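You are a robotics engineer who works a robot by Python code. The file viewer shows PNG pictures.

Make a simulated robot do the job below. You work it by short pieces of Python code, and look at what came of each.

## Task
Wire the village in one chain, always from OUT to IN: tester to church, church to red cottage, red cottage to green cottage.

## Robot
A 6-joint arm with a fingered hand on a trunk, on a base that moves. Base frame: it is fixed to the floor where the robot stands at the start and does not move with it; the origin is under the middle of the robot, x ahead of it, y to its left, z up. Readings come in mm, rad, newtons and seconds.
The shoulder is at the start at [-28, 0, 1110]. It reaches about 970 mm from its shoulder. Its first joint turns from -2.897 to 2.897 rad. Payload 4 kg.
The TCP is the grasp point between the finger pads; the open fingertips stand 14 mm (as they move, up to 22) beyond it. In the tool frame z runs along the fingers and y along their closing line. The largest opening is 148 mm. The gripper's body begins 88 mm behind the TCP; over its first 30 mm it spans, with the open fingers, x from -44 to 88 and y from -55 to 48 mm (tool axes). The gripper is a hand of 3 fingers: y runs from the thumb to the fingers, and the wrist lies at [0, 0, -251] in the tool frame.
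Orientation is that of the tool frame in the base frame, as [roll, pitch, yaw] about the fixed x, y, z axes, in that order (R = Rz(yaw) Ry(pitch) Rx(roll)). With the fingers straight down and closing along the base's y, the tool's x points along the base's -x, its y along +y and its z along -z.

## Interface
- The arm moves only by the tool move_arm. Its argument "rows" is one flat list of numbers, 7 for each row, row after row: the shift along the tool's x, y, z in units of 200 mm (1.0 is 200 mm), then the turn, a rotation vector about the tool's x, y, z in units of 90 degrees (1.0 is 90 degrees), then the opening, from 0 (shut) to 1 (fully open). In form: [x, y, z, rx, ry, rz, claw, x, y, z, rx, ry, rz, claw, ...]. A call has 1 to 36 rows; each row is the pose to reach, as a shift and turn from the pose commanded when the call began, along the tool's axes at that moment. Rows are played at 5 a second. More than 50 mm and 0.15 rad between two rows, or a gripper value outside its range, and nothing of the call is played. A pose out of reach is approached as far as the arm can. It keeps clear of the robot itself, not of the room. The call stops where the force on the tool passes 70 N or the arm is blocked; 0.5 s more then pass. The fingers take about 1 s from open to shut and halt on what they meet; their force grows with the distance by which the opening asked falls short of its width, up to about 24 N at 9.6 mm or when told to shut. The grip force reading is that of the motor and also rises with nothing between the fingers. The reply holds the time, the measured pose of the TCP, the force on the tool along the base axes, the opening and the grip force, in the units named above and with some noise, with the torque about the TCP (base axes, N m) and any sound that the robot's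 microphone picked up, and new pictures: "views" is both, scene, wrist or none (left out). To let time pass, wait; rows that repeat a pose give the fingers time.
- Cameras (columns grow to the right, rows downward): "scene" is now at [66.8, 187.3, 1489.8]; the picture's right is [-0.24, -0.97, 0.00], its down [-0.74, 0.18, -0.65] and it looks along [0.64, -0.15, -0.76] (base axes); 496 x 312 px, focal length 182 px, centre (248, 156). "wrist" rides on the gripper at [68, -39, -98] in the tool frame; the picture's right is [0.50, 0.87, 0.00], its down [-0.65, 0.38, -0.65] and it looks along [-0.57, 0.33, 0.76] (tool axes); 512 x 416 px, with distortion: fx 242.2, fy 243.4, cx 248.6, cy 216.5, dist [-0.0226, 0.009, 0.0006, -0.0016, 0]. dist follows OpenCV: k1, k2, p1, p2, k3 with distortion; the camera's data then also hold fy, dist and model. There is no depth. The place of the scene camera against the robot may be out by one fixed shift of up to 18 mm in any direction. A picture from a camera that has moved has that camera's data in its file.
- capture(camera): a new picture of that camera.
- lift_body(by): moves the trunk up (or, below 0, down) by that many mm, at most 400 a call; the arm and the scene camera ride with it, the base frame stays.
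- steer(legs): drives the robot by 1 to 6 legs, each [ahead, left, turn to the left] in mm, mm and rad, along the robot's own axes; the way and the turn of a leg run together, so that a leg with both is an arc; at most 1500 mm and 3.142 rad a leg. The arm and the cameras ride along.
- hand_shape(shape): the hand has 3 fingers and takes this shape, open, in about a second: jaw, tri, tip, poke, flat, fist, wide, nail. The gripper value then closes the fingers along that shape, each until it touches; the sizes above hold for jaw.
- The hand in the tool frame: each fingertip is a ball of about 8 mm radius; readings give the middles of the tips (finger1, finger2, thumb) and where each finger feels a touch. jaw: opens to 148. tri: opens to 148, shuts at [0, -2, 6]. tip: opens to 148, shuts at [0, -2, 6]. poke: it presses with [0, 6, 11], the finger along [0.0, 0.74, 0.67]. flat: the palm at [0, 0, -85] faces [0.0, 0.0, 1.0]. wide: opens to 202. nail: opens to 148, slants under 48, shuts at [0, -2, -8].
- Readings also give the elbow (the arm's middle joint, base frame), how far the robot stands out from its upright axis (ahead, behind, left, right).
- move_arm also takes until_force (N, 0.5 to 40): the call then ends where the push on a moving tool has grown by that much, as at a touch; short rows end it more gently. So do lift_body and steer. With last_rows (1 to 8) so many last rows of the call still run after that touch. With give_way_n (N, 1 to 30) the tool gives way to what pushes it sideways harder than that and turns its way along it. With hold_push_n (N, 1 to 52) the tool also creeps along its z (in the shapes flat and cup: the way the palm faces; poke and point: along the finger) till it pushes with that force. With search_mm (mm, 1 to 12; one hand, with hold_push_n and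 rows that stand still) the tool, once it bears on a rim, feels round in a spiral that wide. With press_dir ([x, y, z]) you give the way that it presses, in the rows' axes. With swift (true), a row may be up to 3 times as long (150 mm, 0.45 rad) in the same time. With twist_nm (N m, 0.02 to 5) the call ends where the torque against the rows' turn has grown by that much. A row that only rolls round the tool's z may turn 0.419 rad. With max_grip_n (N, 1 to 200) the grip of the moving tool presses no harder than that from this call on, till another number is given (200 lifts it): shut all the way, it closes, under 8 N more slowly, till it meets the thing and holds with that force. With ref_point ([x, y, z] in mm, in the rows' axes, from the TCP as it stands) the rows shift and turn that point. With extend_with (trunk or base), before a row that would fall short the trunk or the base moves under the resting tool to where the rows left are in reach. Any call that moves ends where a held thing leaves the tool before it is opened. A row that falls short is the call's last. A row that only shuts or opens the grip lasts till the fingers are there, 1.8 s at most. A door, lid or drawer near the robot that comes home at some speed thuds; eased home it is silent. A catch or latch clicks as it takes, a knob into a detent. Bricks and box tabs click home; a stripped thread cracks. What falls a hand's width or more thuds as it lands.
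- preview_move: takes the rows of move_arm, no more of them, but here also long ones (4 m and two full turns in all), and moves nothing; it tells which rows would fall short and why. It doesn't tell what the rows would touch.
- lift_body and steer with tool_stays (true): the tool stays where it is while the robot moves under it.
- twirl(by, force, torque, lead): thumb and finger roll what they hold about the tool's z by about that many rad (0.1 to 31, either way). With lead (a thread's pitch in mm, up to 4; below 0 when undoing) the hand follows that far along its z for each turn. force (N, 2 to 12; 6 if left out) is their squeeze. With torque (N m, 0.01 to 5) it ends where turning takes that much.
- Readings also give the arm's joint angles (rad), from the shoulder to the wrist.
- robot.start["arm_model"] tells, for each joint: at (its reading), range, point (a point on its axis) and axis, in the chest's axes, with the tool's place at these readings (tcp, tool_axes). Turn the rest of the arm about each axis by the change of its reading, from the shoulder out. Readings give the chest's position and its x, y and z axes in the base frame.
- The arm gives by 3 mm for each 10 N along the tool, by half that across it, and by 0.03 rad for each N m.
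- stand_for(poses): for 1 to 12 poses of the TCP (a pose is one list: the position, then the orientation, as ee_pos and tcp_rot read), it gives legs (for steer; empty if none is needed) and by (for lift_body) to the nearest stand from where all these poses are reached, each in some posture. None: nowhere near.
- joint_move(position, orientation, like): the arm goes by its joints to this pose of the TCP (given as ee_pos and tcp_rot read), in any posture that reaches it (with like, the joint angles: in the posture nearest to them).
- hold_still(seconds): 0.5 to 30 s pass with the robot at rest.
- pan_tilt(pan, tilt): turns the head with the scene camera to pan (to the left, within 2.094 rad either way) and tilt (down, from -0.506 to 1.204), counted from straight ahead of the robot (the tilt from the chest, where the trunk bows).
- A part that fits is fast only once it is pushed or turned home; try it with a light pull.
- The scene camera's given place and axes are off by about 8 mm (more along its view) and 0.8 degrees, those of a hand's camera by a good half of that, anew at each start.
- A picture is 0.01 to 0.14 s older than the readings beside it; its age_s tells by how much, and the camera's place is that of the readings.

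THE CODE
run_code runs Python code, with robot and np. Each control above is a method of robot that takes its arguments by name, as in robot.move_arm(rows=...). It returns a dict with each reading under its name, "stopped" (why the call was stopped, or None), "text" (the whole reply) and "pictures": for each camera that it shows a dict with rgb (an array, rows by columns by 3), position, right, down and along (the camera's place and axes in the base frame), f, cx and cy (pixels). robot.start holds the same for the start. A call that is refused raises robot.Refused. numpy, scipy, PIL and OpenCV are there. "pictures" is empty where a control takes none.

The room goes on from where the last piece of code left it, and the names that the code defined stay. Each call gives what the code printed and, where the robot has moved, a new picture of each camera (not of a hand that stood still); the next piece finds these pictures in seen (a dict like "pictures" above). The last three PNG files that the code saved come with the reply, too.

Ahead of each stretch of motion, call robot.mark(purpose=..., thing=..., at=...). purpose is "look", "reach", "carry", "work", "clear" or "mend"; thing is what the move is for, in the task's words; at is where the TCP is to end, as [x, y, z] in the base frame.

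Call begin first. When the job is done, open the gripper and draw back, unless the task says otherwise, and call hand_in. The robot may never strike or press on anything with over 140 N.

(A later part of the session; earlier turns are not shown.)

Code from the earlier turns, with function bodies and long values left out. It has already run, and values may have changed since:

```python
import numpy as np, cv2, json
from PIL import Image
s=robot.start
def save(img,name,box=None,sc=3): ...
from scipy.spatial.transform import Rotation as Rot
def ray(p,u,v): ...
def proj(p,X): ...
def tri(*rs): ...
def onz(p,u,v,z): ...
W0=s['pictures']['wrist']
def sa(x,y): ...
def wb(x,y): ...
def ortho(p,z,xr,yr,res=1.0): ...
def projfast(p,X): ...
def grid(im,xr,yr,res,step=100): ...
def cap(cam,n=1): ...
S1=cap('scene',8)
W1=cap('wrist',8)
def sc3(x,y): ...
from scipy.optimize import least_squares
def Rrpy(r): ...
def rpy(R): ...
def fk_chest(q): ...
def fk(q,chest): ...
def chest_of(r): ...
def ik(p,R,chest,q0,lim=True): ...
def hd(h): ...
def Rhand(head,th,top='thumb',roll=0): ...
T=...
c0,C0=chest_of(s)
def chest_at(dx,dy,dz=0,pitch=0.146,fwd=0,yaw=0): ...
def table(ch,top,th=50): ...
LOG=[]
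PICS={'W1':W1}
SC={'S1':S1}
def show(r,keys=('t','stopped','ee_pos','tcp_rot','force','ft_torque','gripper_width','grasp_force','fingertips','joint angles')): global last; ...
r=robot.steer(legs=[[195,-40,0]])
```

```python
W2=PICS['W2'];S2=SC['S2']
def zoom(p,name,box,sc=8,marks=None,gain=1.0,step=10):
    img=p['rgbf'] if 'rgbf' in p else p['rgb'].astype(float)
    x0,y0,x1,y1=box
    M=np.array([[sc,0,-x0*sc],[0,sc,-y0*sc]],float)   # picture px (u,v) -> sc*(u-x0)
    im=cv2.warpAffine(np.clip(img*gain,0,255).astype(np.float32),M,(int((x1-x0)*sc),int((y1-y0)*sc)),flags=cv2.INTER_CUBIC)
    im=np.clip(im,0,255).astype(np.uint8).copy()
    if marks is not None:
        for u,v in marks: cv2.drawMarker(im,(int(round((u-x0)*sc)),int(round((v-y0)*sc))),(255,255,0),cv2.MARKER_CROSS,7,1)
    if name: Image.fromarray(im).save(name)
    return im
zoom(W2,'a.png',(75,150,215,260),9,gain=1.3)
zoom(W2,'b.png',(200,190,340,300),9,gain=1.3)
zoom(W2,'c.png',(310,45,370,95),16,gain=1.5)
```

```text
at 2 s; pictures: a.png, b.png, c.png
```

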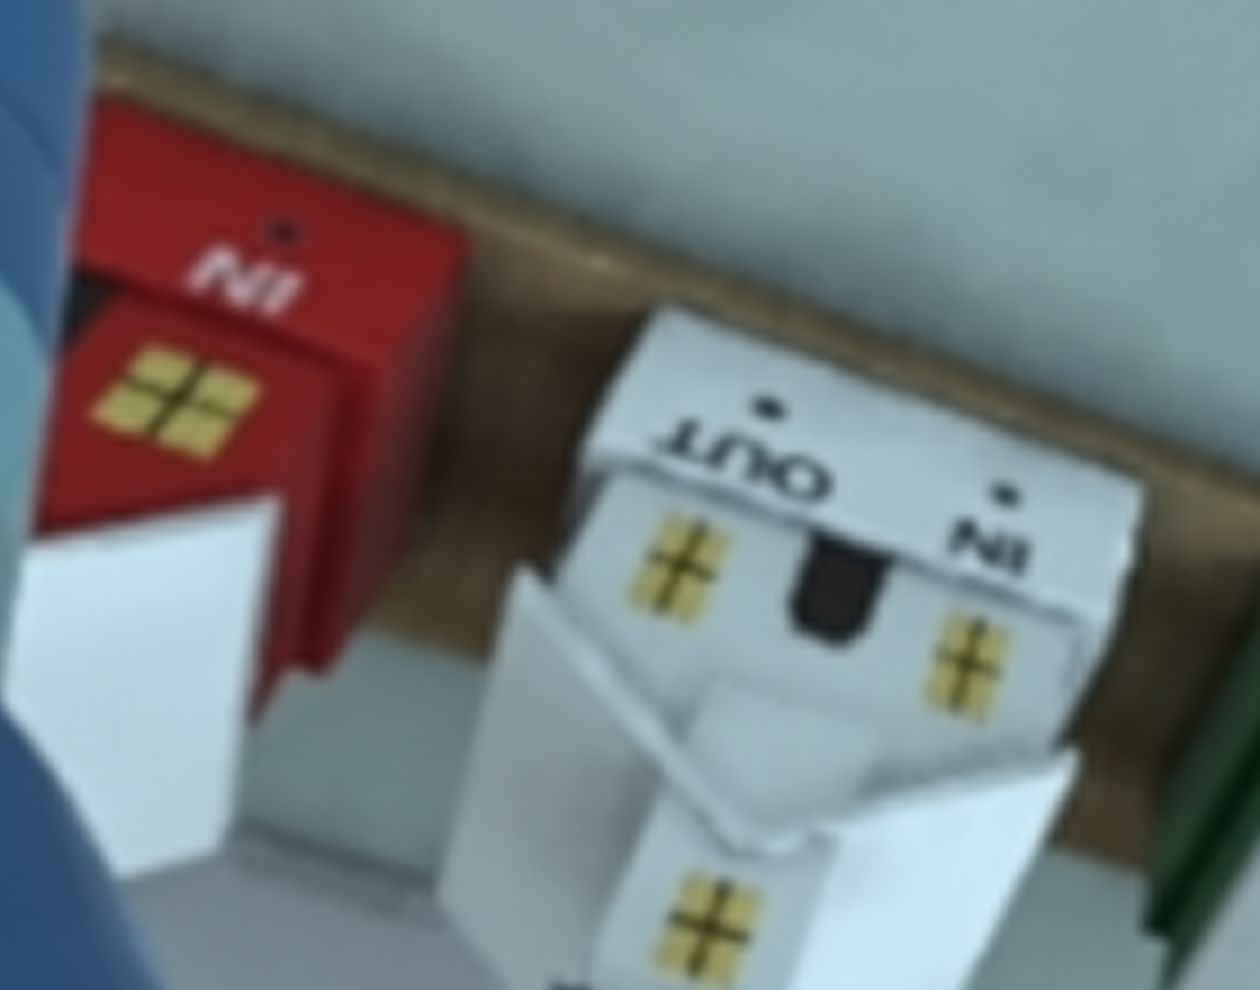

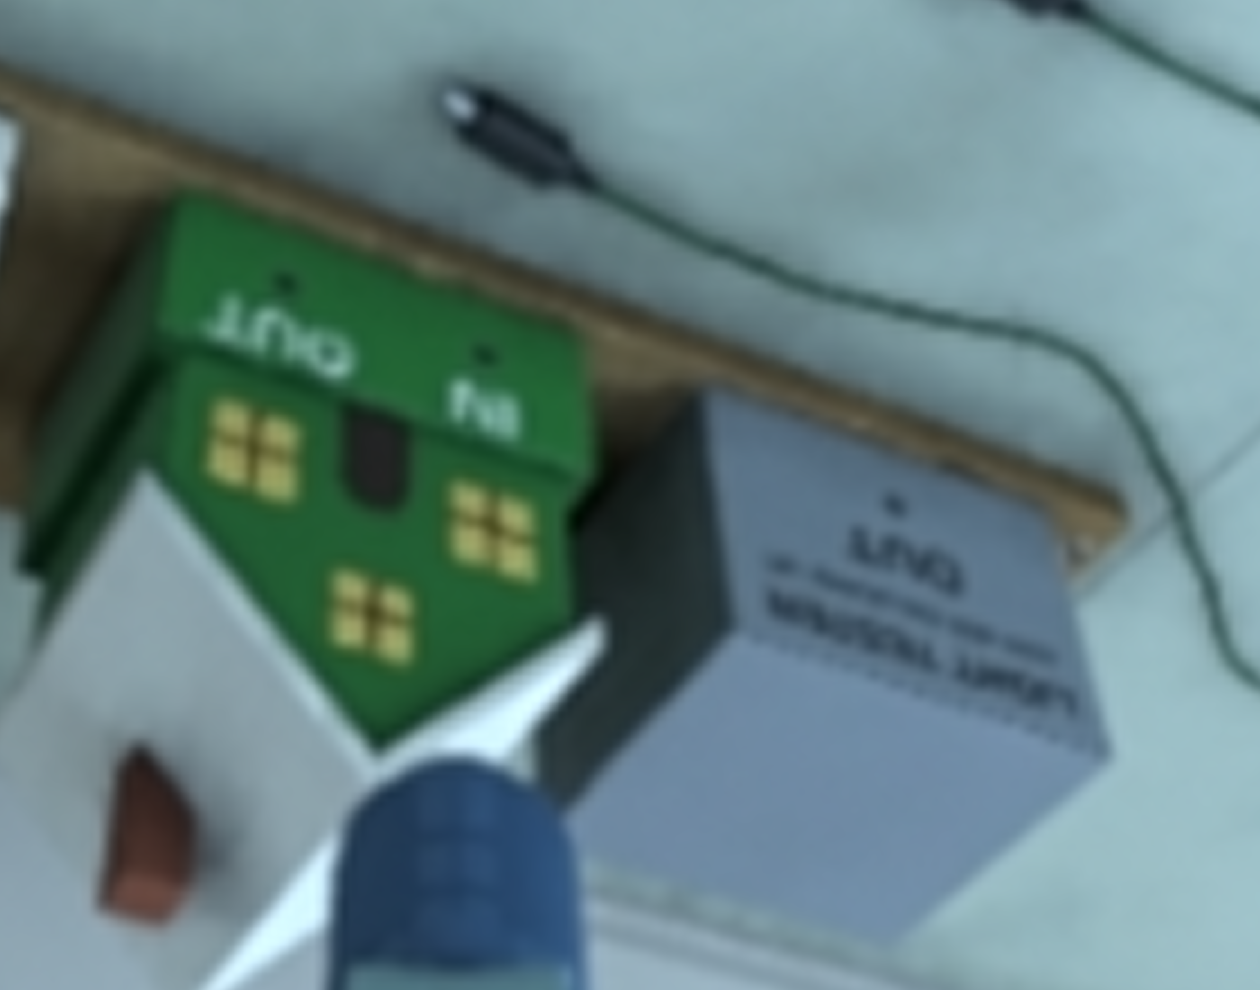

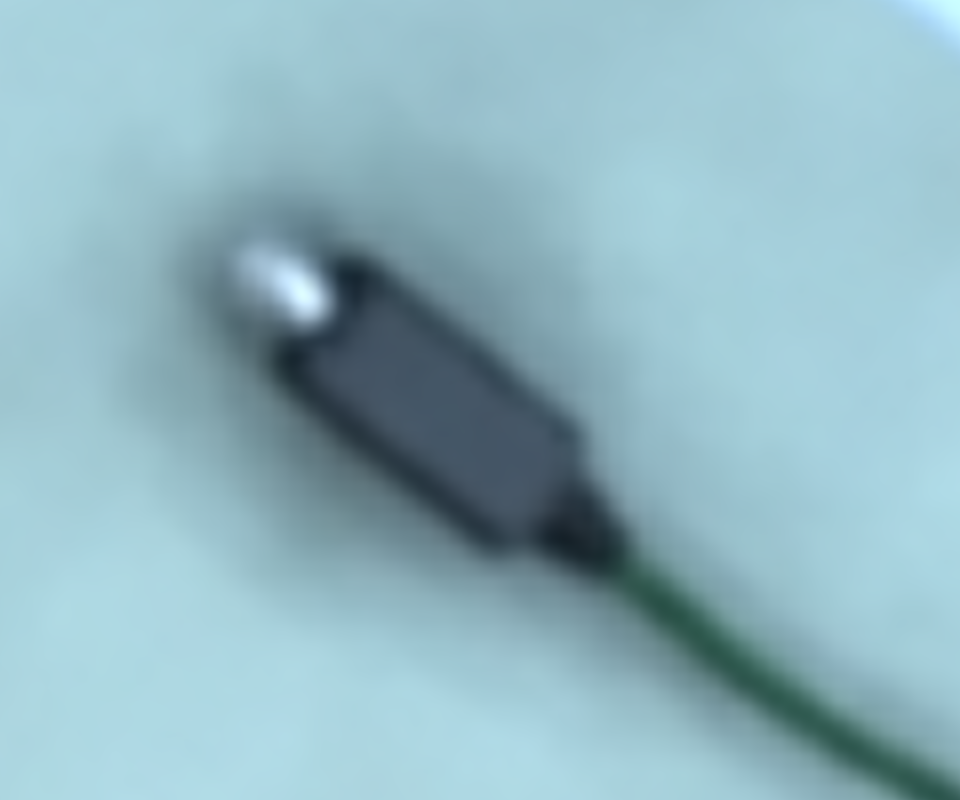

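```python
OBS={}
def gray(p): 
    a=p['rgbf'] if 'rgbf' in p else p['rgb'].astype(float)
    return a.mean(2)
def blob(p,u,v,rad=3,sign=-1,ch=None):
    a=p['rgbf'] if 'rgbf' in p else p['rgb'].astype(float)
    g=a.mean(2) if ch is None else a[...,ch]
    for it in range(4):
        n=int(rad*4)*2+1
        ys,xs=np.mgrid[-rad:rad:n*1j,-rad:rad:n*1j]
        w=cv2.remap(g.astype(np.float32),(xs+u).astype(np.float32),(ys+v).astype(np.float32),cv2.INTER_LINEAR)*sign
        rr=np.hypot(xs,ys);bg=np.median(w[(rr>rad*.8)&(rr<=rad)]);pk=w[rr<rad*.7].max()
        m=np.clip(w-bg-0.25*(pk-bg),0,None)*(rr<=rad)
        u+=(m*xs).sum()/m.sum();v+=(m*ys).sum()/m.sum()
    return float(u),float(v)
def add(pic,name,uv,rad=None,ch=None):
    if rad: uv=blob(PICS[pic],*uv,rad,ch=ch)
    OBS[(pic,name)]=tuple(uv)
za=lambda x,y:(75+x/9,150+y/9); zb=lambda x,y:(200+x/9,190+y/9); z1=lambda x,y:(70+x/6-.5,210+y/6-.5)
for n,uv in dict(chOUT=za(768,408),chIN=za(1005,494),tester=zb(895,504)).items(): add('W2',n,uv,3)
add('W2','redIN',za(283,231),3,0);add('W2','grOUT',zb(286,284),2.5,1);add('W2','grIN',zb(484,354),2.5,1)
for n,uv in dict(chWR=za(681,567),chWL=za(966,667),chWT=za(711,930),redWL=za(175,400),grWR=zb(254,450),grWL=zb(493,531),grWT=zb(372,616),chBL=za(1145,487),chBR=za(668,305),teBR=zb(703,388),teTR=zb(735,630),teTL=zb(1112,757),redBL=za(470,232)).items(): add('W2',n,uv)
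for n,uv in dict(chOUT=z1(307,215),chIN=z1(445,256)).items(): add('W1',n,uv,3)
add('W1','grOUT',z1(685,324),2.5,1);add('W1','grIN',z1(803,359),2.5,1)
for n,uv in dict(chWR=z1(245,322),chWL=z1(409,367),chWT=z1(233,550),grWR=z1(647,433),grWL=z1(790,472),grWT=z1(704,533),chBL=z1(535,240),chBR=z1(252,156),teBR=z1(945,365),teTR=z1(932,524),redBL=z1(142,120)).items(): add('W1',n,uv)
def tripts():
    out={}
    for n in sorted({k[1] for k in OBS}):
        rs=[ray(PICS[p],*uv) for (p,m),uv in OBS.items() if m==n]
        if len(rs)>1: out[n],e=tri(*rs);print(n,out[n].round(1),e)
    return out
P3=tripts()
zoom(W1,'a.png',(310,290,350,325),16,gain=1.5);zoom(W2,'b.png',(368,268,408,303),16,gain=1.5)
ch=chest_of(last);qs=np.array(last['joint angles'])
Rg=Rhand(85,50,'f1');pg=np.array([797,358,797.]);ph=pg+np.array([0,0,110])-hd(85)*40
qh,e=ik(ph,Rg,ch,[-.3,1.1,0,1,-1.9,-.8,2.1]);print(qh,e)
for t in np.linspace(0,1,11):
    q=qs+(qh-qs)*t;p,R,pts=fk(q,ch);print(round(t,1),p.round(),R[:,2].round(2),'wrist',pts[5].round())
```

```text
chBL [ 783.  -254.8  811.7] [0.6, 0.6]
chBR [ 786.8 -369.   814.8] [0.8, 0.8]
chIN [ 784.4 -285.7  833. ] [0.7, 0.7]
chOUT [ 788.3 -340.1  832.6] [0.5, 0.5]
chWL [ 790.5 -282.   883.5] [0.8, 0.8]
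chWR [ 794.2 -342.7  883. ] [0.6, 0.6]
chWT [ 790.1 -311.7  970. ] [0.7, 0.7]
grIN [ 772.6 -130.4  834.6] [0.9, 0.9]
grOUT [ 777.7 -184.1  833.2] [1.0, 1.0]
grWL [ 775.8 -127.4  888.6] [1.2, 1.2]
grWR [ 780.5 -187.6  887.7] [1.4, 1.4]
grWT [ 779.1 -156.8  923.6] [1.2, 1.2]
redBL [ 794.3 -412.6  809.4] [0.4, 0.4]
teBR [769.9 -64.  814.7] [1.1, 1.1]
teTR [768.5 -64.7 897.4] [1.0, 1.0]
[-0.264  0.915  0.     1.209 -2.033 -0.888  2.212] 3.2286014448217064e-13
0.0 [ 521. -290. 1131.] [ 0. -0. -1.] wrist [ 521. -290. 1382.]
0.1 [ 578. -336. 1115.] [ 0.05 -0.24 -0.97] wrist [ 566. -276. 1358.]
0.2 [ 654. -360. 1109.] [ 0.18 -0.42 -0.89] wrist [ 609. -255. 1333.]
0.3 [ 742. -352. 1108.] [ 0.37 -0.5  -0.78] wrist [ 649. -226. 1305.]
0.4 [ 831. -307. 1105.] [ 0.58 -0.46 -0.68] wrist [ 687. -191. 1275.]
0.5 [ 907. -225. 1096.] [ 0.75 -0.3  -0.59] wrist [ 719. -149. 1243.]
0.6 [ 957. -115. 1076.] [ 0.85 -0.05 -0.53] wrist [ 745. -102. 1210.]
0.7 [ 971.   11. 1045.] [ 0.82  0.24 -0.52] wrist [ 765.  -49. 1175.]
0.8 [ 945.  136. 1004.] [ 0.67  0.51 -0.54] wrist [ 777.    7. 1140.]
0.9 [882. 242. 957.] [ 0.4   0.7  -0.59] wrist [ 781.   66. 1104.]
1.0 [794. 318. 907.] [ 0.07  0.76 -0.64] wrist [ 777.  127. 1068.]
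at 2 s; pictures: a.png, b.png
```

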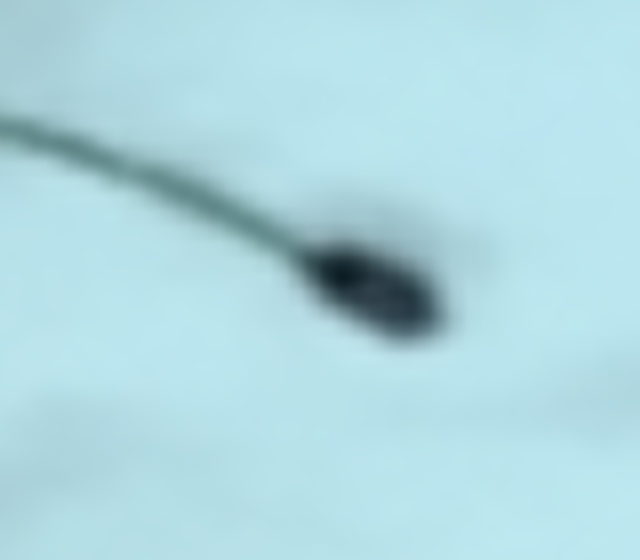

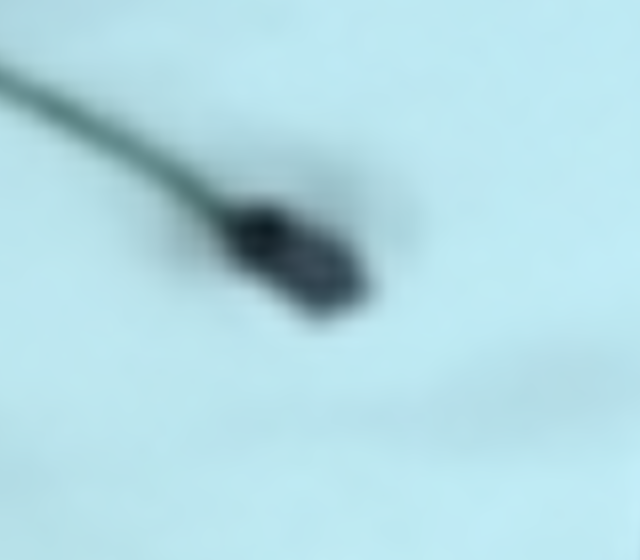

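```python
from scipy.spatial.transform import Slerp
from scipy.interpolate import PchipInterpolator, CubicSpline
def camR(p): return np.stack([p['right'],p['down'],p['along']],1)
def pose_of(r): return np.array(r['ee_pos'],float),Rrpy(r['tcp_rot'])
# nominal mount from the start readings
_p,_R=pose_of(s)
def ortho3(M): U,_,V=np.linalg.svd(M);return U@V
MR=ortho3(np.array([[0.5003,0.8659,-0.0001],[-0.655,0.379,-0.654],[-0.566,0.327,0.757]]).T)
print('mount',(_R.T@camR(W0)).round(4),_R.T@(W0['position']-_p))
_p2,_R2=pose_of(last);print((_R2.T@camR(W2)).round(4),_R2.T@(W2['position']-_p2))
def path(p0,R0,c0,wps,v=45,w=0.13,ease=True,nmin=1):
    """wps: list of (p,R,claw); smooth path through them, sampled into rows"""
    P=np.array([p0]+[np.array(x[0],float) for x in wps]);Rs=Rot.from_matrix([R0]+[x[1] for x in wps]);Cs=np.array([c0]+[x[2] for x in wps],float)
    d=np.maximum(np.maximum(np.linalg.norm(np.diff(P,axis=0),axis=1)/v,(Rs[1:]*Rs[:-1].inv()).magnitude()/w),0.05)
    u=np.r_[0,np.cumsum(d)]
    fp=PchipInterpolator(u,P) if len(P)>2 else (lambda t:np.stack([np.interp(t,u,P[:,i]) for i in range(3)],1))
    sl=Slerp(u,Rs)
    n=max(nmin,int(np.ceil(u[-1])))
    while True:
        k=np.arange(n)+.5
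        sp=np.minimum(1,np.minimum(k/1.6,(n-k)/2.2)) if ease else np.ones(n)
        t=np.clip(np.cumsum(sp)/sp.sum()*u[-1],0,u[-1])
        pp=fp(t);RR=sl(t)
        dp=np.linalg.norm(np.diff(np.vstack([p0,pp]),axis=0),axis=1).max()
        al=Rot.concatenate([Rot.from_matrix([R0]),RR]);dr=(al[1:]*al[:-1].inv()).magnitude().max()
        if dp<=v*1.03 and dr<=w*1.03: break
        n+=1
    return [(pp[i],RR[i].as_matrix(),float(np.interp(t[i],u,Cs))) for i in range(n)]
def torows(p0,R0,seq):
    rows=[]
    for p,R,c in seq:
        rows+=list(R0.T@(p-p0)/200)+list(Rot.from_matrix(R0.T@R).as_rotvec()/(np.pi/2))+[float(np.clip(c,0,1))]
    return [float(x) for x in rows]
def simseq(seq,every=2):
    q=np.array(last['joint angles']);ch=chest_of(last)
    for i,(p,R,c) in enumerate(seq):
        q,e=ik(p,R,ch,q)
        if i%every==0 or i==len(seq)-1 or e>1: print(i,p.round(),q.round(2),round(e,1),'wrist',(p-251*R[:,2]).round())
claw=1.0
def cur(): return pose_of(last)
def go(wps,v=45,w=0.13,dry=False,ease=True,nmin=1,hold=0,**kw):
    global claw
    p0,R0=cur();seq=path(p0,R0,claw,wps,v,w,ease,nmin);seq+=[seq[-1]]*hold
    rows=torows(p0,R0,seq)
    if dry:
        simseq(seq);print(len(seq),robot.preview_move(rows=rows)['text']);return seq
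    r=robot.move_arm(rows=rows,**kw);claw=seq[-1][2];show(r);return r
Rg=Rhand(85,50,'f1');ph=np.array([790,318,925.])
p0,R0=cur()
Rmid=Slerp([0,1],Rot.from_matrix([R0,Rg]))(0.55).as_matrix();pm=np.array([655,50,1005.])
go([(pm,Rmid,0.5),(ph,Rg,0.25)],dry=True);
```

```text
mount [[ 0.501 -0.656 -0.564]
 [ 0.866  0.379  0.327]
 [-0.001 -0.652  0.758]] [ 68.882 -39.301 -97.454]
[[ 0.501 -0.656 -0.564]
 [ 0.865  0.38   0.327]
 [ 0.    -0.652  0.758]] [ 67.968 -40.152 -98.152]
0 [ 524. -277. 1126.] [ 0.65  0.05  0.    1.79  0.11  1.2  -2.23] 0.0 wrist [ 526. -281. 1376.]
2 [ 553. -198. 1094.] [ 0.48  0.09  0.    1.83  0.17  1.21 -1.96] 0.0 wrist [ 565. -229. 1343.]
4 [ 584. -117. 1063.] [ 0.33  0.16  0.    1.83  0.27  1.19 -1.72] 0.0 wrist [ 604. -177. 1306.]
6 [ 617.  -36. 1034.] [ 0.19  0.26  0.    1.8   0.4   1.14 -1.52] 0.0 wrist [ 641. -125. 1268.]
8 [ 652.   44. 1007.] [ 0.07  0.37  0.    1.73  0.55  1.09 -1.36] 0.0 wrist [ 674.  -72. 1229.]
10 [689. 124. 981.] [-0.04  0.5   0.    1.64  0.71  1.03 -1.23] 0.0 wrist [ 705.  -18. 1188.]
12 [729. 203. 957.] [-0.14  0.64  0.    1.51  0.88  0.97 -1.11] 0.0 wrist [ 734.   38. 1146.]
14 [770. 282. 935.] [-0.23  0.8   0.    1.34  1.04  0.92 -0.98] 0.0 wrist [ 761.   98. 1105.]
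16 [790. 318. 925.] [-0.27  0.88  0.    1.23  1.1   0.89 -0.91] 0.0 wrist [ 773.  126. 1086.]
17 every row is in reach
fingertips at the last pose, as now bent (base frame): [[794.0, 375.0, 983.0], [858.0, 290.0, 889.0], [717.0, 302.0, 889.0]]
at 2 s; pictures: scene, wrist
```

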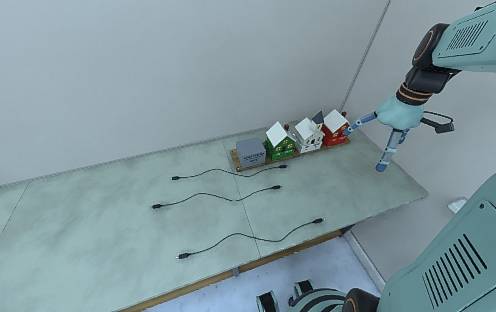

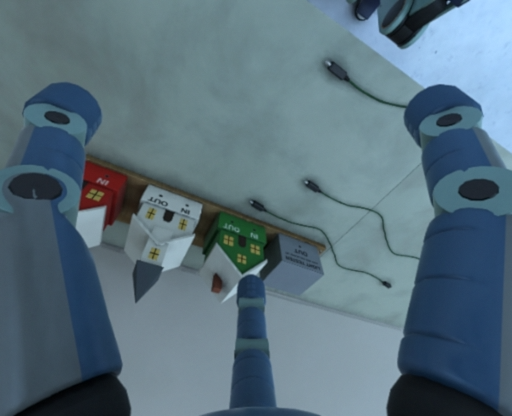

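```python
robot.mark(purpose='reach',thing='left plug of the far cable',at=[790,355,808])
Rm=Slerp([0,1],Rot.from_matrix([R0,Rg]))(0.42).as_matrix()
go([(np.array([615,-35,1030.]),Rm,0.6)])
PICS['W3']=cap('wrist',6);save(PICS['W3']['rgb'],'a.png',None,2.5)
```

```text
t: 4.2
ee_pos: [614.8, -33.8, 1029.2]
tcp_rot: [2.845, -0.245, 2.729]
force: [0.1, 0.5, -0.2]
ft_torque: [0.0, -0.01, -0.02]
gripper_width: 88.9
grasp_force: 0.0
shape: jaw
fingertips: [[45.0, 25.8, 5.6], [-45.1, 26.0, 5.3], [-0.1, -52.5, 5.8]]
joint angles: [0.187, 0.262, 0.0, 1.806, 0.41, 1.136, -1.52]
elbow: [343.1, -63.7, 1438.6]
joints allow a turn about the tool's z of: [4.538, -1.396]
trunk travel left (down, up): [-261.0, 56.0]
robot x, y, heading: [194.6, -39.5, -0.0]
stands out: [506.0, 287.0, 350.0, 260.0]
chest position: [134.8, -39.9, 1113.8]
chest axes: [[0.9893, 0.0023, -0.146], [-0.0024, 1.0, -0.0001], [0.146, 0.0004, 0.9893]]
head pan, tilt: [-0.237, 0.859]
at 4 s; pictures: scene, wrist, a.png
```

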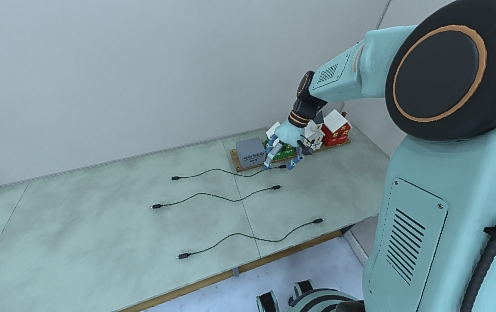

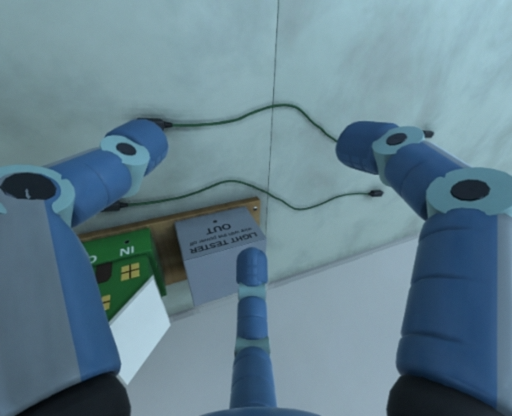

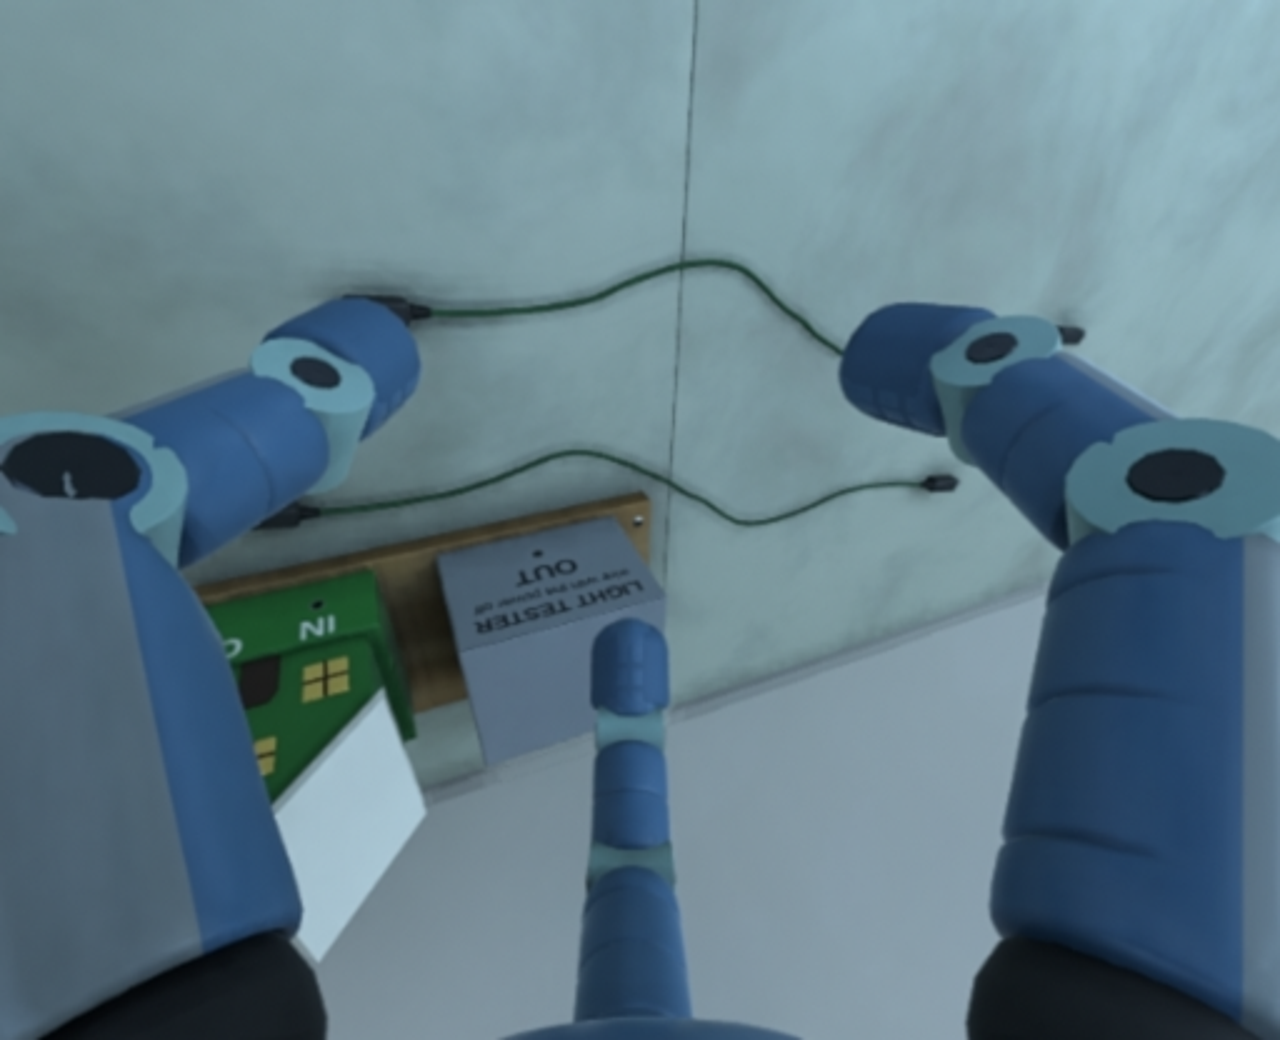

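```python
MR=ortho3(np.array([[0.5,-0.6552,-0.5663],[0.866,0.3783,0.3270],[0,-0.654,0.7565]]));MT=np.array([68.4,-39.5,-97.8])
W3=PICS['W3']
def toolcam(p=None,dR=np.zeros(3),dT=np.zeros(3)):
    M=MR@Rot.from_rotvec(dR).as_matrix()
    q={k:W0[k] for k in ('f','fy','cx','cy','dist')};q.update(position=MT+dT,right=M[:,0],down=M[:,1],along=M[:,2]);return q
TC=toolcam()
def onplane(p,uv,n,d):
    o,r=ray(p,*uv);return o+r*(d-o@n)/(r@n)
u1=np.array([.866,.5,0]);n1=np.array([.5,-.866,0]);u3=np.array([0,-1,0.]);n3=np.array([1,0,0.])
for pic,lst in (('W2',[(449,120),(478,189),(57,118),(35,186)]),('W3',[(396.4,138.8),(470.4,189.6),(126,149),(28,186)])):
    for i,uv in enumerate(lst):
        uv=blob(PICS[pic],*uv,14 if i%2==0 else 30)
        n,u=(n1,u1) if i<2 else (n3,u3)
        print(pic,i,np.round(uv,1),[(round(onplane(TC,uv,n,d)@u,1),round(onplane(TC,uv,n,d)[2],1)) for d in (8,10,12)])
tips=np.array(last['fingertips']);print(proj(TC,tips))
zoom(W3,'a.png',(320,100,440,200),8,marks=proj(TC,tips),gain=1.3)
zoom(W3,'b.png',(100,185,280,300),7,marks=proj(TC,tips),gain=1.3)
zoom(W3,'c.png',(355,178,395,208),20,gain=1.3)
```

```text
W2 0 [447.9 118. ] [(np.float64(86.3), np.float64(-11.2)), (np.float64(84.7), np.float64(-14.0)), (np.float64(83.2), np.float64(-16.9))]
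W2 1 [477.1 193.6] [(np.float64(72.7), np.float64(-47.5)), (np.float64(71.6), np.float64(-49.1)), (np.float64(70.5), np.float64(-50.8))]
W2 2 [ 56.9 115.9] [(np.float64(85.1), np.float64(-7.9)), (np.float64(83.6), np.float64(-10.9)), (np.float64(82.1), np.float64(-13.8))]
W2 3 [ 35.6 186.4] [(np.float64(71.3), np.float64(-43.2)), (np.float64(70.2), np.float64(-45.0)), (np.float64(69.2), np.float64(-46.8))]
W3 0 [396.5 140.7] [(np.float64(69.1), np.float64(-10.8)), (np.float64(68.1), np.float64(-13.7)), (np.float64(67.1), np.float64(-16.6))]
W3 1 [468.4 195.6] [(np.float64(71.0), np.float64(-47.1)), (np.float64(69.9), np.float64(-48.8)), (np.float64(68.9), np.float64(-50.5))]
W3 2 [127.3 145.4] [(np.float64(60.7), np.float64(-6.2)), (np.float64(60.0), np.float64(-9.2)), (np.float64(59.3), np.float64(-12.2))]
W3 3 [ 27.7 186. ] [(np.float64(72.7), np.float64(-44.0)), (np.float64(71.6), np.float64(-45.8)), (np.float64(70.5), np.float64(-47.6))]
[[344.204 157.381]
 [248.541 263.635]
 [151.249 156.848]]
at 4 s; pictures: a.png, b.png, c.png
```

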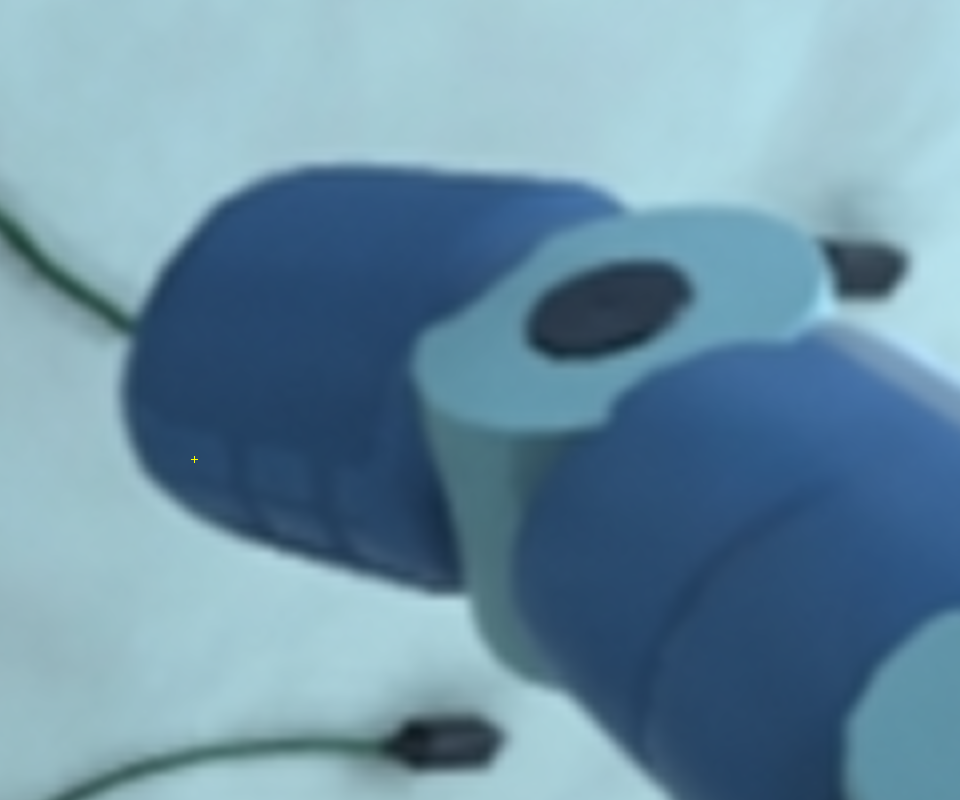

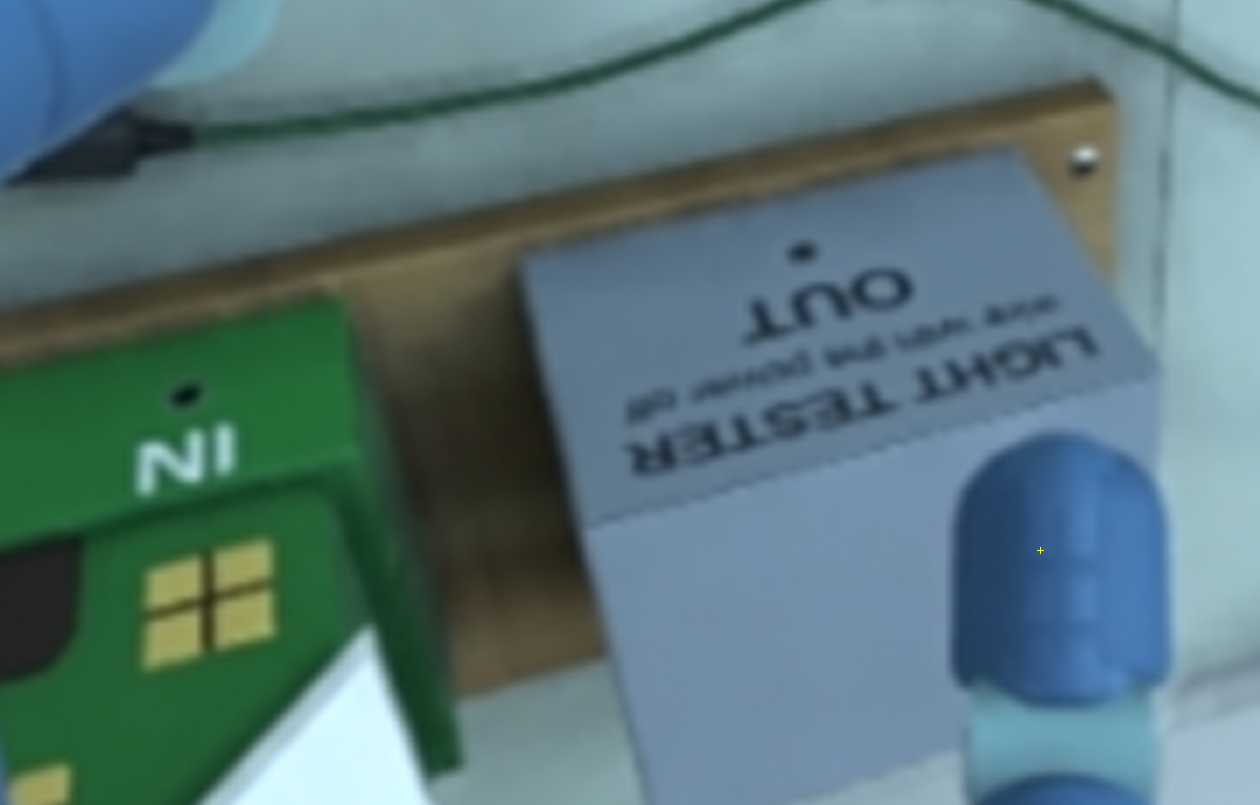

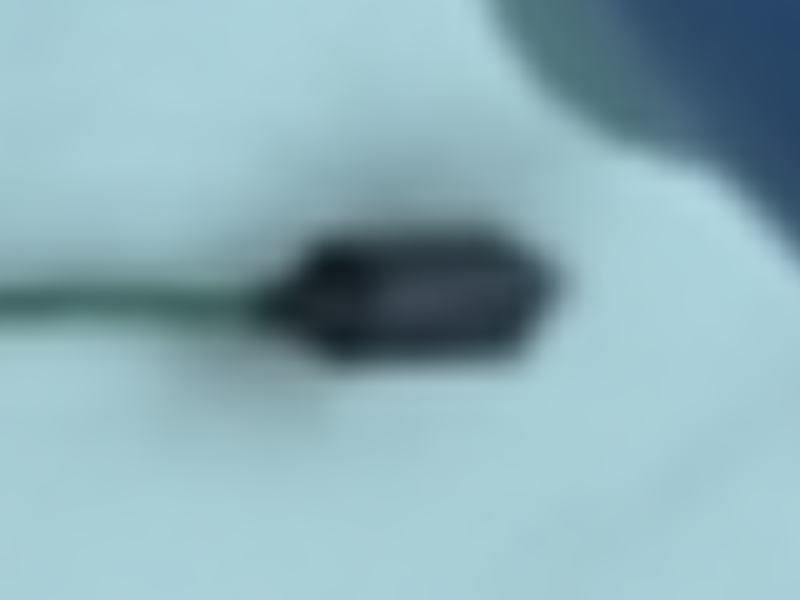

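```python
z3=lambda x,y:(100+x/7,185+y/7)
add('W3','tester',z3(803,252),3.5);add('W3','grIN',z3(186,395),3,1)
for n,uv in dict(grWL=z3(209,604),teBR=z3(522,257),teTR=z3(587,528),teTL=z3(1163,374),teBL=z3(1018,146),screw=z3(1084,161)).items(): add('W3',n,uv)
add('W2','teBL',zb(1043,510));add('W2','screw',zb(1075,548))
add('W3','farL',(355+455/20,178+295/20));add('W2','farL',(368+305/16,268+265/16));add('W1','farL',(310+380/16,290+293/16))
SIG={'farL':0.8,'screw':0.8}
TOOLOBS=[]   # (point in tool frame, axis 0/1, pixel value, sigma)
TOOLOBS.append((np.array([-45.1,26.0,5.3]),0,251.4,0.7))
def corrected(p,dR,dT,pe=None):
    Rc=ortho3(camR(p));Rt=Rc@MR.T;pos=np.array(p['position'])+Rt@dT;M=Rc@Rot.from_rotvec(dR).as_matrix()
    if pe is not None: pos=pos+pe[:3];M=Rot.from_rotvec(pe[3:]).as_matrix()@M
    q=dict(p);q.update(position=pos,right=M[:,0],down=M[:,1],along=M[:,2]);return q
PE={}
def BA(verbose=True,extra=None):
    global dR,dT,P3,PE,TC
    pics=sorted({k[0] for k in OBS});cnt={}
    for (p,n) in OBS: cnt[n]=cnt.get(n,0)+1
    names=sorted(n for n in cnt if cnt[n]>1);ni={n:i for i,n in enumerate(names)}
    X0=np.array([tri(*[ray(PICS[p],*uv) for (p,m),uv in OBS.items() if m==n])[0] for n in names])
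    by={p:[(n,uv) for (q,n),uv in OBS.items() if q==p and n in ni] for p in pics}
    def un(x): return x[:3]*0.005,x[3:6]*3,x[6:6+6*len(pics)].reshape(-1,6)*np.array([.4,.4,.4,.001,.001,.001]),x[6+6*len(pics):].reshape(-1,3)
    def f(x,det=False):
        a,b,pe,X=un(x);res=[x[:6+6*len(pics)]];D={}
        for i,p in enumerate(pics):
            if not by[p]: continue
            c=corrected(PICS[p],a,b,pe[i]);e=projfast(c,X[[ni[n] for n,_ in by[p]]])-np.array([uv for _,uv in by[p]])
            res.append((e/np.array([SIG.get(n,0.4) for n,_ in by[p]])[:,None]).ravel());D[p]={n:tuple(np.round(e[j],1).tolist()) for j,(n,_) in enumerate(by[p])}
        tc=toolcam(dR=a,dT=b)
        t=np.array([(projfast(tc,P)[0,k]-val)/sg for P,k,val,sg in TOOLOBS]);res.append(t);D['tool']=t.round(1)
        if extra: ex=np.array(extra({n:X[ni[n]] for n in names},a,b));res.append(ex);D['extra']=ex.round(1)
        return D if det else np.concatenate(res)
    o=least_squares(f,np.r_[np.zeros(6+6*len(pics)),X0.ravel()],loss='soft_l1',f_scale=2)
    dR,dT,pe,X=un(o.x);P3={n:X[ni[n]] for n in names};PE={p:pe[i] for i,p in enumerate(pics)};TC=toolcam(dR=dR,dT=dT)
    C=np.linalg.inv(o.jac.T@o.jac);sd=np.sqrt(np.diag(C))
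    print('dR',dR.round(4),(sd[:3]*.005).round(4),'dT',dT.round(2),(sd[3:6]*3).round(2),'cost',round(o.cost,1))
    if verbose:
        for n in names: print(n,P3[n].round(1),sd[6+6*len(pics)+3*ni[n]:][:3].round(1))
        for k,v in f(o.x,True).items(): print(k,v)
def CP(name): return corrected(PICS[name],dR,dT,PE.get(name))
BA()
```

```text
dR [-0.01   0.002 -0.003] [0.003 0.004 0.004] dT [-2.58 -1.2  -1.28] [2.4  1.72 2.87] cost 5.0
chBL [ 785.7 -252.8  820.5] [4.6 1.9 5.8]
chBR [ 788.5 -365.9  824.3] [4.7 2.  6. ]
chIN [ 786.5 -283.6  841.9] [4.6 1.8 5.6]
chOUT [ 790.1 -337.5  841.8] [4.7 1.8 5.8]
chWL [ 791.9 -280.2  892.2] [4.6 1.7 5.3]
chWR [ 794.9 -340.2  892.2] [4.7 1.7 5.4]
chWT [ 789.6 -310.   978.4] [4.7 1.5 4.7]
farL [794.9 363.1 813.3] [ 7.6 12.3  9. ]
grIN [ 774.9 -129.6  843.7] [2.6 1.6 4.2]
grOUT [ 780.7 -182.6  841.5] [4.5 2.2 5.4]
grWL [ 778.4 -126.4  896.6] [2.6 1.5 3.9]
grWR [ 783.  -186.2  895.6] [4.5 2.1 5. ]
grWT [ 781.6 -155.7  931.1] [4.3 2.2 4.6]
redBL [ 796. -409.  819.] [4.9 2.2 6.1]
screw [774.1  68.4 820.4] [5.4 4.6 8. ]
teBL [768.3  52.  817.9] [3.5 2.9 5.9]
teBR [771.7 -63.3 823.7] [2.8 1.8 4.6]
teTL [766.6  49.8 903.9] [3.6 2.8 5. ]
teTR [772.6 -63.1 904.4] [2.8 1.6 4.1]
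tester [767.5  -7.3 843.7] [3.1 2.  5. ]
W1 {'chOUT': (-0.1, -0.1), 'chIN': (-0.0, -0.0), 'grOUT': (0.0, 0.0), 'grIN': (-0.1, 0.1), 'chWR': (-0.0, -0.0), 'chWL': (-0.0, -0.0), 'chWT': (-0.0, -0.0), 'grWR': (0.1, 0.2), 'grWL': (0.0, 0.1), 'grWT': (0.1, 0.1), 'chBL': (-0.1, -0.1), 'chBR': (0.1, 0.1), 'teBR': (0.1, -0.1), 'teTR': (0.0, 0.0), 'redBL': (-0.1, -0.0), 'farL': (0.3, 0.2)}
W2 {'chOUT': (0.1, 0.0), 'chIN': (0.0, 0.0), 'tester': (-0.1, 0.1), 'grOUT': (-0.0, -0.0), 'grIN': (0.0, -0.0), 'chWR': (0.0, 0.0), 'chWL': (0.0, 0.0), 'chWT': (0.0, 0.0), 'grWR': (-0.1, -0.1), 'grWL': (-0.0, -0.1), 'grWT': (-0.0, -0.1), 'chBL': (0.1, 0.1), 'chBR': (-0.1, -0.1), 'teBR': (0.2, -0.3), 'teTR': (-0.1, 0.1), 'teTL': (-0.1, 0.3), 'redBL': (0.1, 0.0), 'teBL': (0.1, -0.1), 'screw': (0.1, -0.1), 'farL': (0.1, 0.1)}
W3 {'tester': (-0.0, -0.1), 'grIN': (0.0, -0.0), 'grWL': (0.0, -0.0), 'teBR': (-0.0, 0.3), 'teTR': (-0.0, -0.1), 'teTL': (-0.0, -0.2), 'teBL': (0.0, 0.1), 'screw': (0.0, 0.1), 'farL': (-0.3, -0.0)}
tool [-0.1]
at 4 s; pictures: none, as the robot has not moved
```

```python
go([(np.array([792,340,888.]),Rg,0.24)])
PICS['W4']=cap('wrist',6);save(PICS['W4']['rgb'],'a.png',None,2.5)
```

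```text
t: 7.0
ee_pos: [792.5, 339.8, 887.6]
tcp_rot: [2.605, -0.724, 2.219]
force: [-1.1, 0.5, -0.7]
ft_torque: [0.0, 0.04, -0.02]
gripper_width: 34.1
grasp_force: 0.0
shape: jaw
fingertips: [[21.1, 13.0, 6.3], [-22.7, 13.2, 5.9], [-0.3, -26.0, 6.2]]
joint angles: [-0.295, 0.963, 0.0, 1.173, 1.119, 0.862, -0.927]
elbow: [501.0, 56.4, 1242.0]
joints allow a turn about the tool's z of: [3.84, -2.094]
trunk travel left (down, up): [-261.0, 56.0]
robot x, y, heading: [194.7, -39.5, -0.0]
stands out: [657.0, 287.0, 410.0, 260.0]
chest position: [134.9, -40.0, 1113.9]
chest axes: [[0.9893, 0.0023, -0.146], [-0.0023, 1.0, 0.0], [0.146, 0.0003, 0.9893]]
head pan, tilt: [-0.237, 0.859]
at 7 s; pictures: scene, wrist, a.png
```

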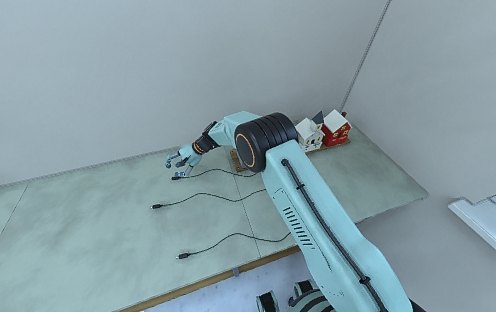

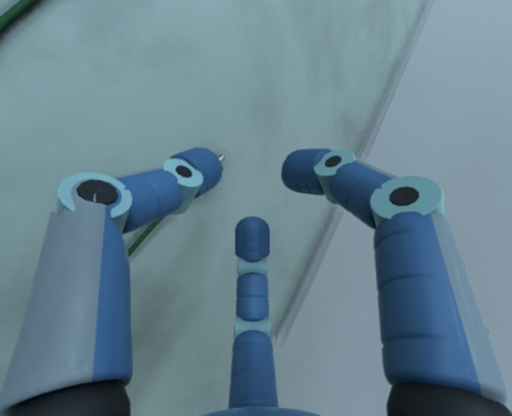

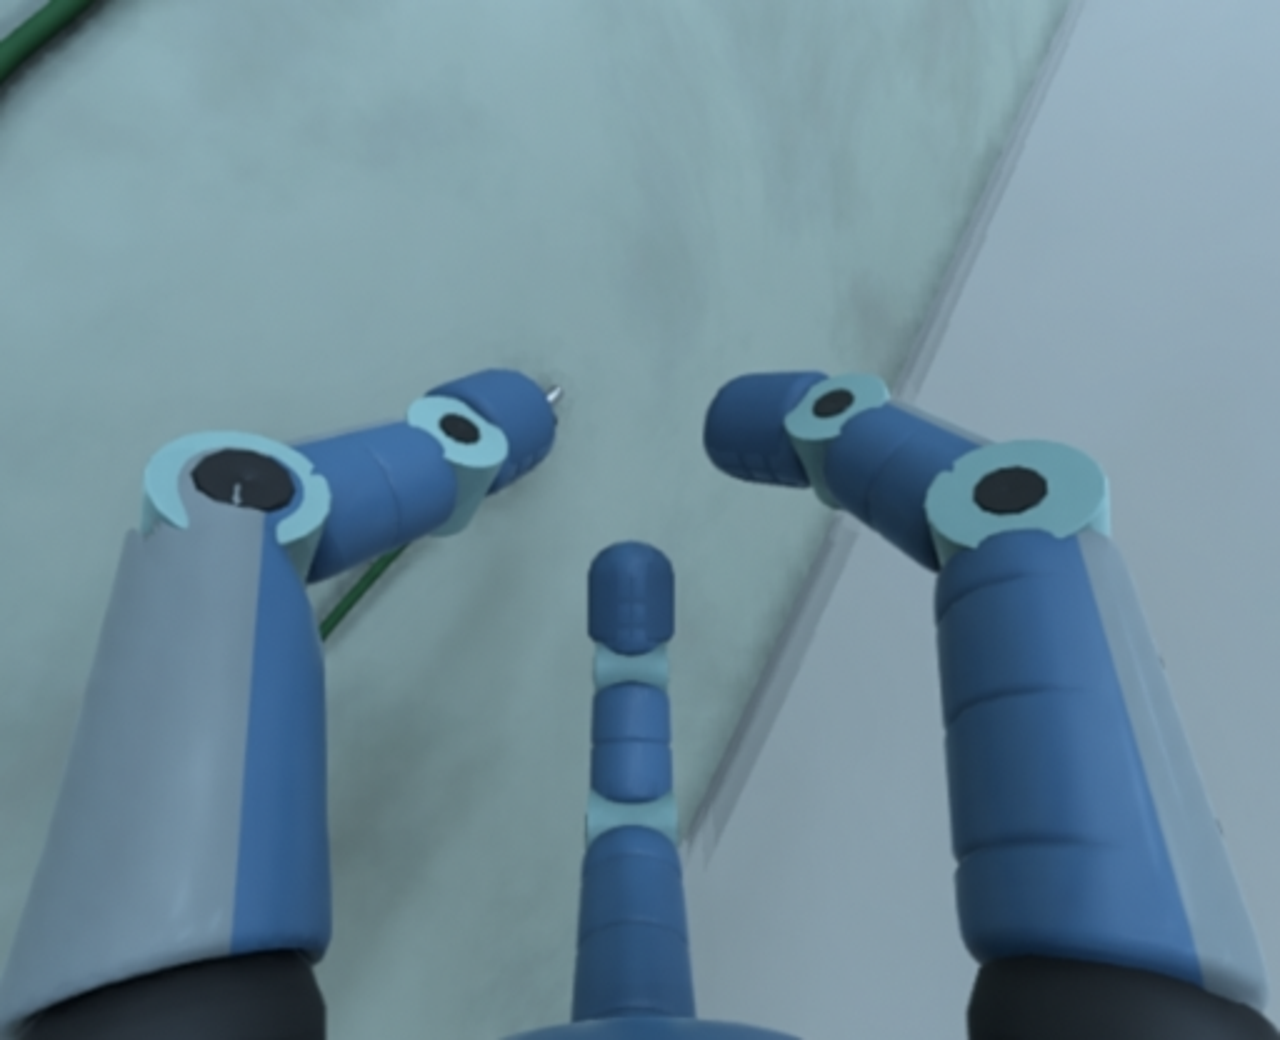

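```python
W4=PICS['W4']
for i,uv in enumerate([(333,161),(404,195.5),(183.5,171),(97,192)]):
    n,u=(n1,u1) if i<2 else (n3,u3)
    print(i,[(round(float(onplane(TC,uv,n,d)@u),1),round(float(onplane(TC,uv,n,d)[2]),1)) for d in (8,10,12)])
tips=np.array(last['fingertips']);print(proj(TC,tips))
zoom(W4,'a.png',(160,130,340,270),7,marks=proj(TC,tips),gain=1.3)
zoom(W4,'b.png',(205,140,240,175),24,gain=1.3)
c=CP('W4')
for z in (805,810,815,820): print(z,onz(c,223.5,155.5,z).round(1),onz(c,160,221,z-5).round(1),onz(c,130,253,z-5).round(1),'W3 body',onz(CP('W3'),*OBS[('W3','farL')],z).round(1),'cord W3',onz(CP('W3'),368,193,z).round(1),onz(CP('W3'),350,194,z-5).round(1))
```

```text
0 [(42.8, -8.5), (42.5, -11.5), (42.3, -14.6)]
1 [(55.8, -41.2), (55.1, -43.1), (54.5, -45.1)]
2 [(37.8, -12.8), (37.9, -15.8), (38.0, -18.8)]
3 [(58.2, -41.6), (57.6, -43.6), (57.0, -45.6)]
[[295.789 175.902]
 [251.996 230.129]
 [207.712 174.015]]
805 [801.1 387.5 805. ] [794.5 312.6 800. ] [791.5 282.3 800. ] W3 body [801.7 375.7 805. ] cord W3 [797.5 345.  805. ] [795.4 298.3 800. ]
810 [798.7 384.8 810. ] [792.4 312.  805. ] [789.5 282.5 805. ] W3 body [797.7 368.7 810. ] cord W3 [793.6 338.4 810. ] [791.6 292.6 805. ]
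815 [796.3 382.  815. ] [790.3 311.4 810. ] [787.5 282.8 810. ] W3 body [793.8 361.6 815. ] cord W3 [789.7 331.9 815. ] [787.8 286.8 810. ]
820 [793.9 379.3 820. ] [788.2 310.9 815. ] [785.4 283.1 815. ] W3 body [789.8 354.6 820. ] cord W3 [785.8 325.3 820. ] [784. 281. 815.]
at 7 s; pictures: a.png, b.png
```

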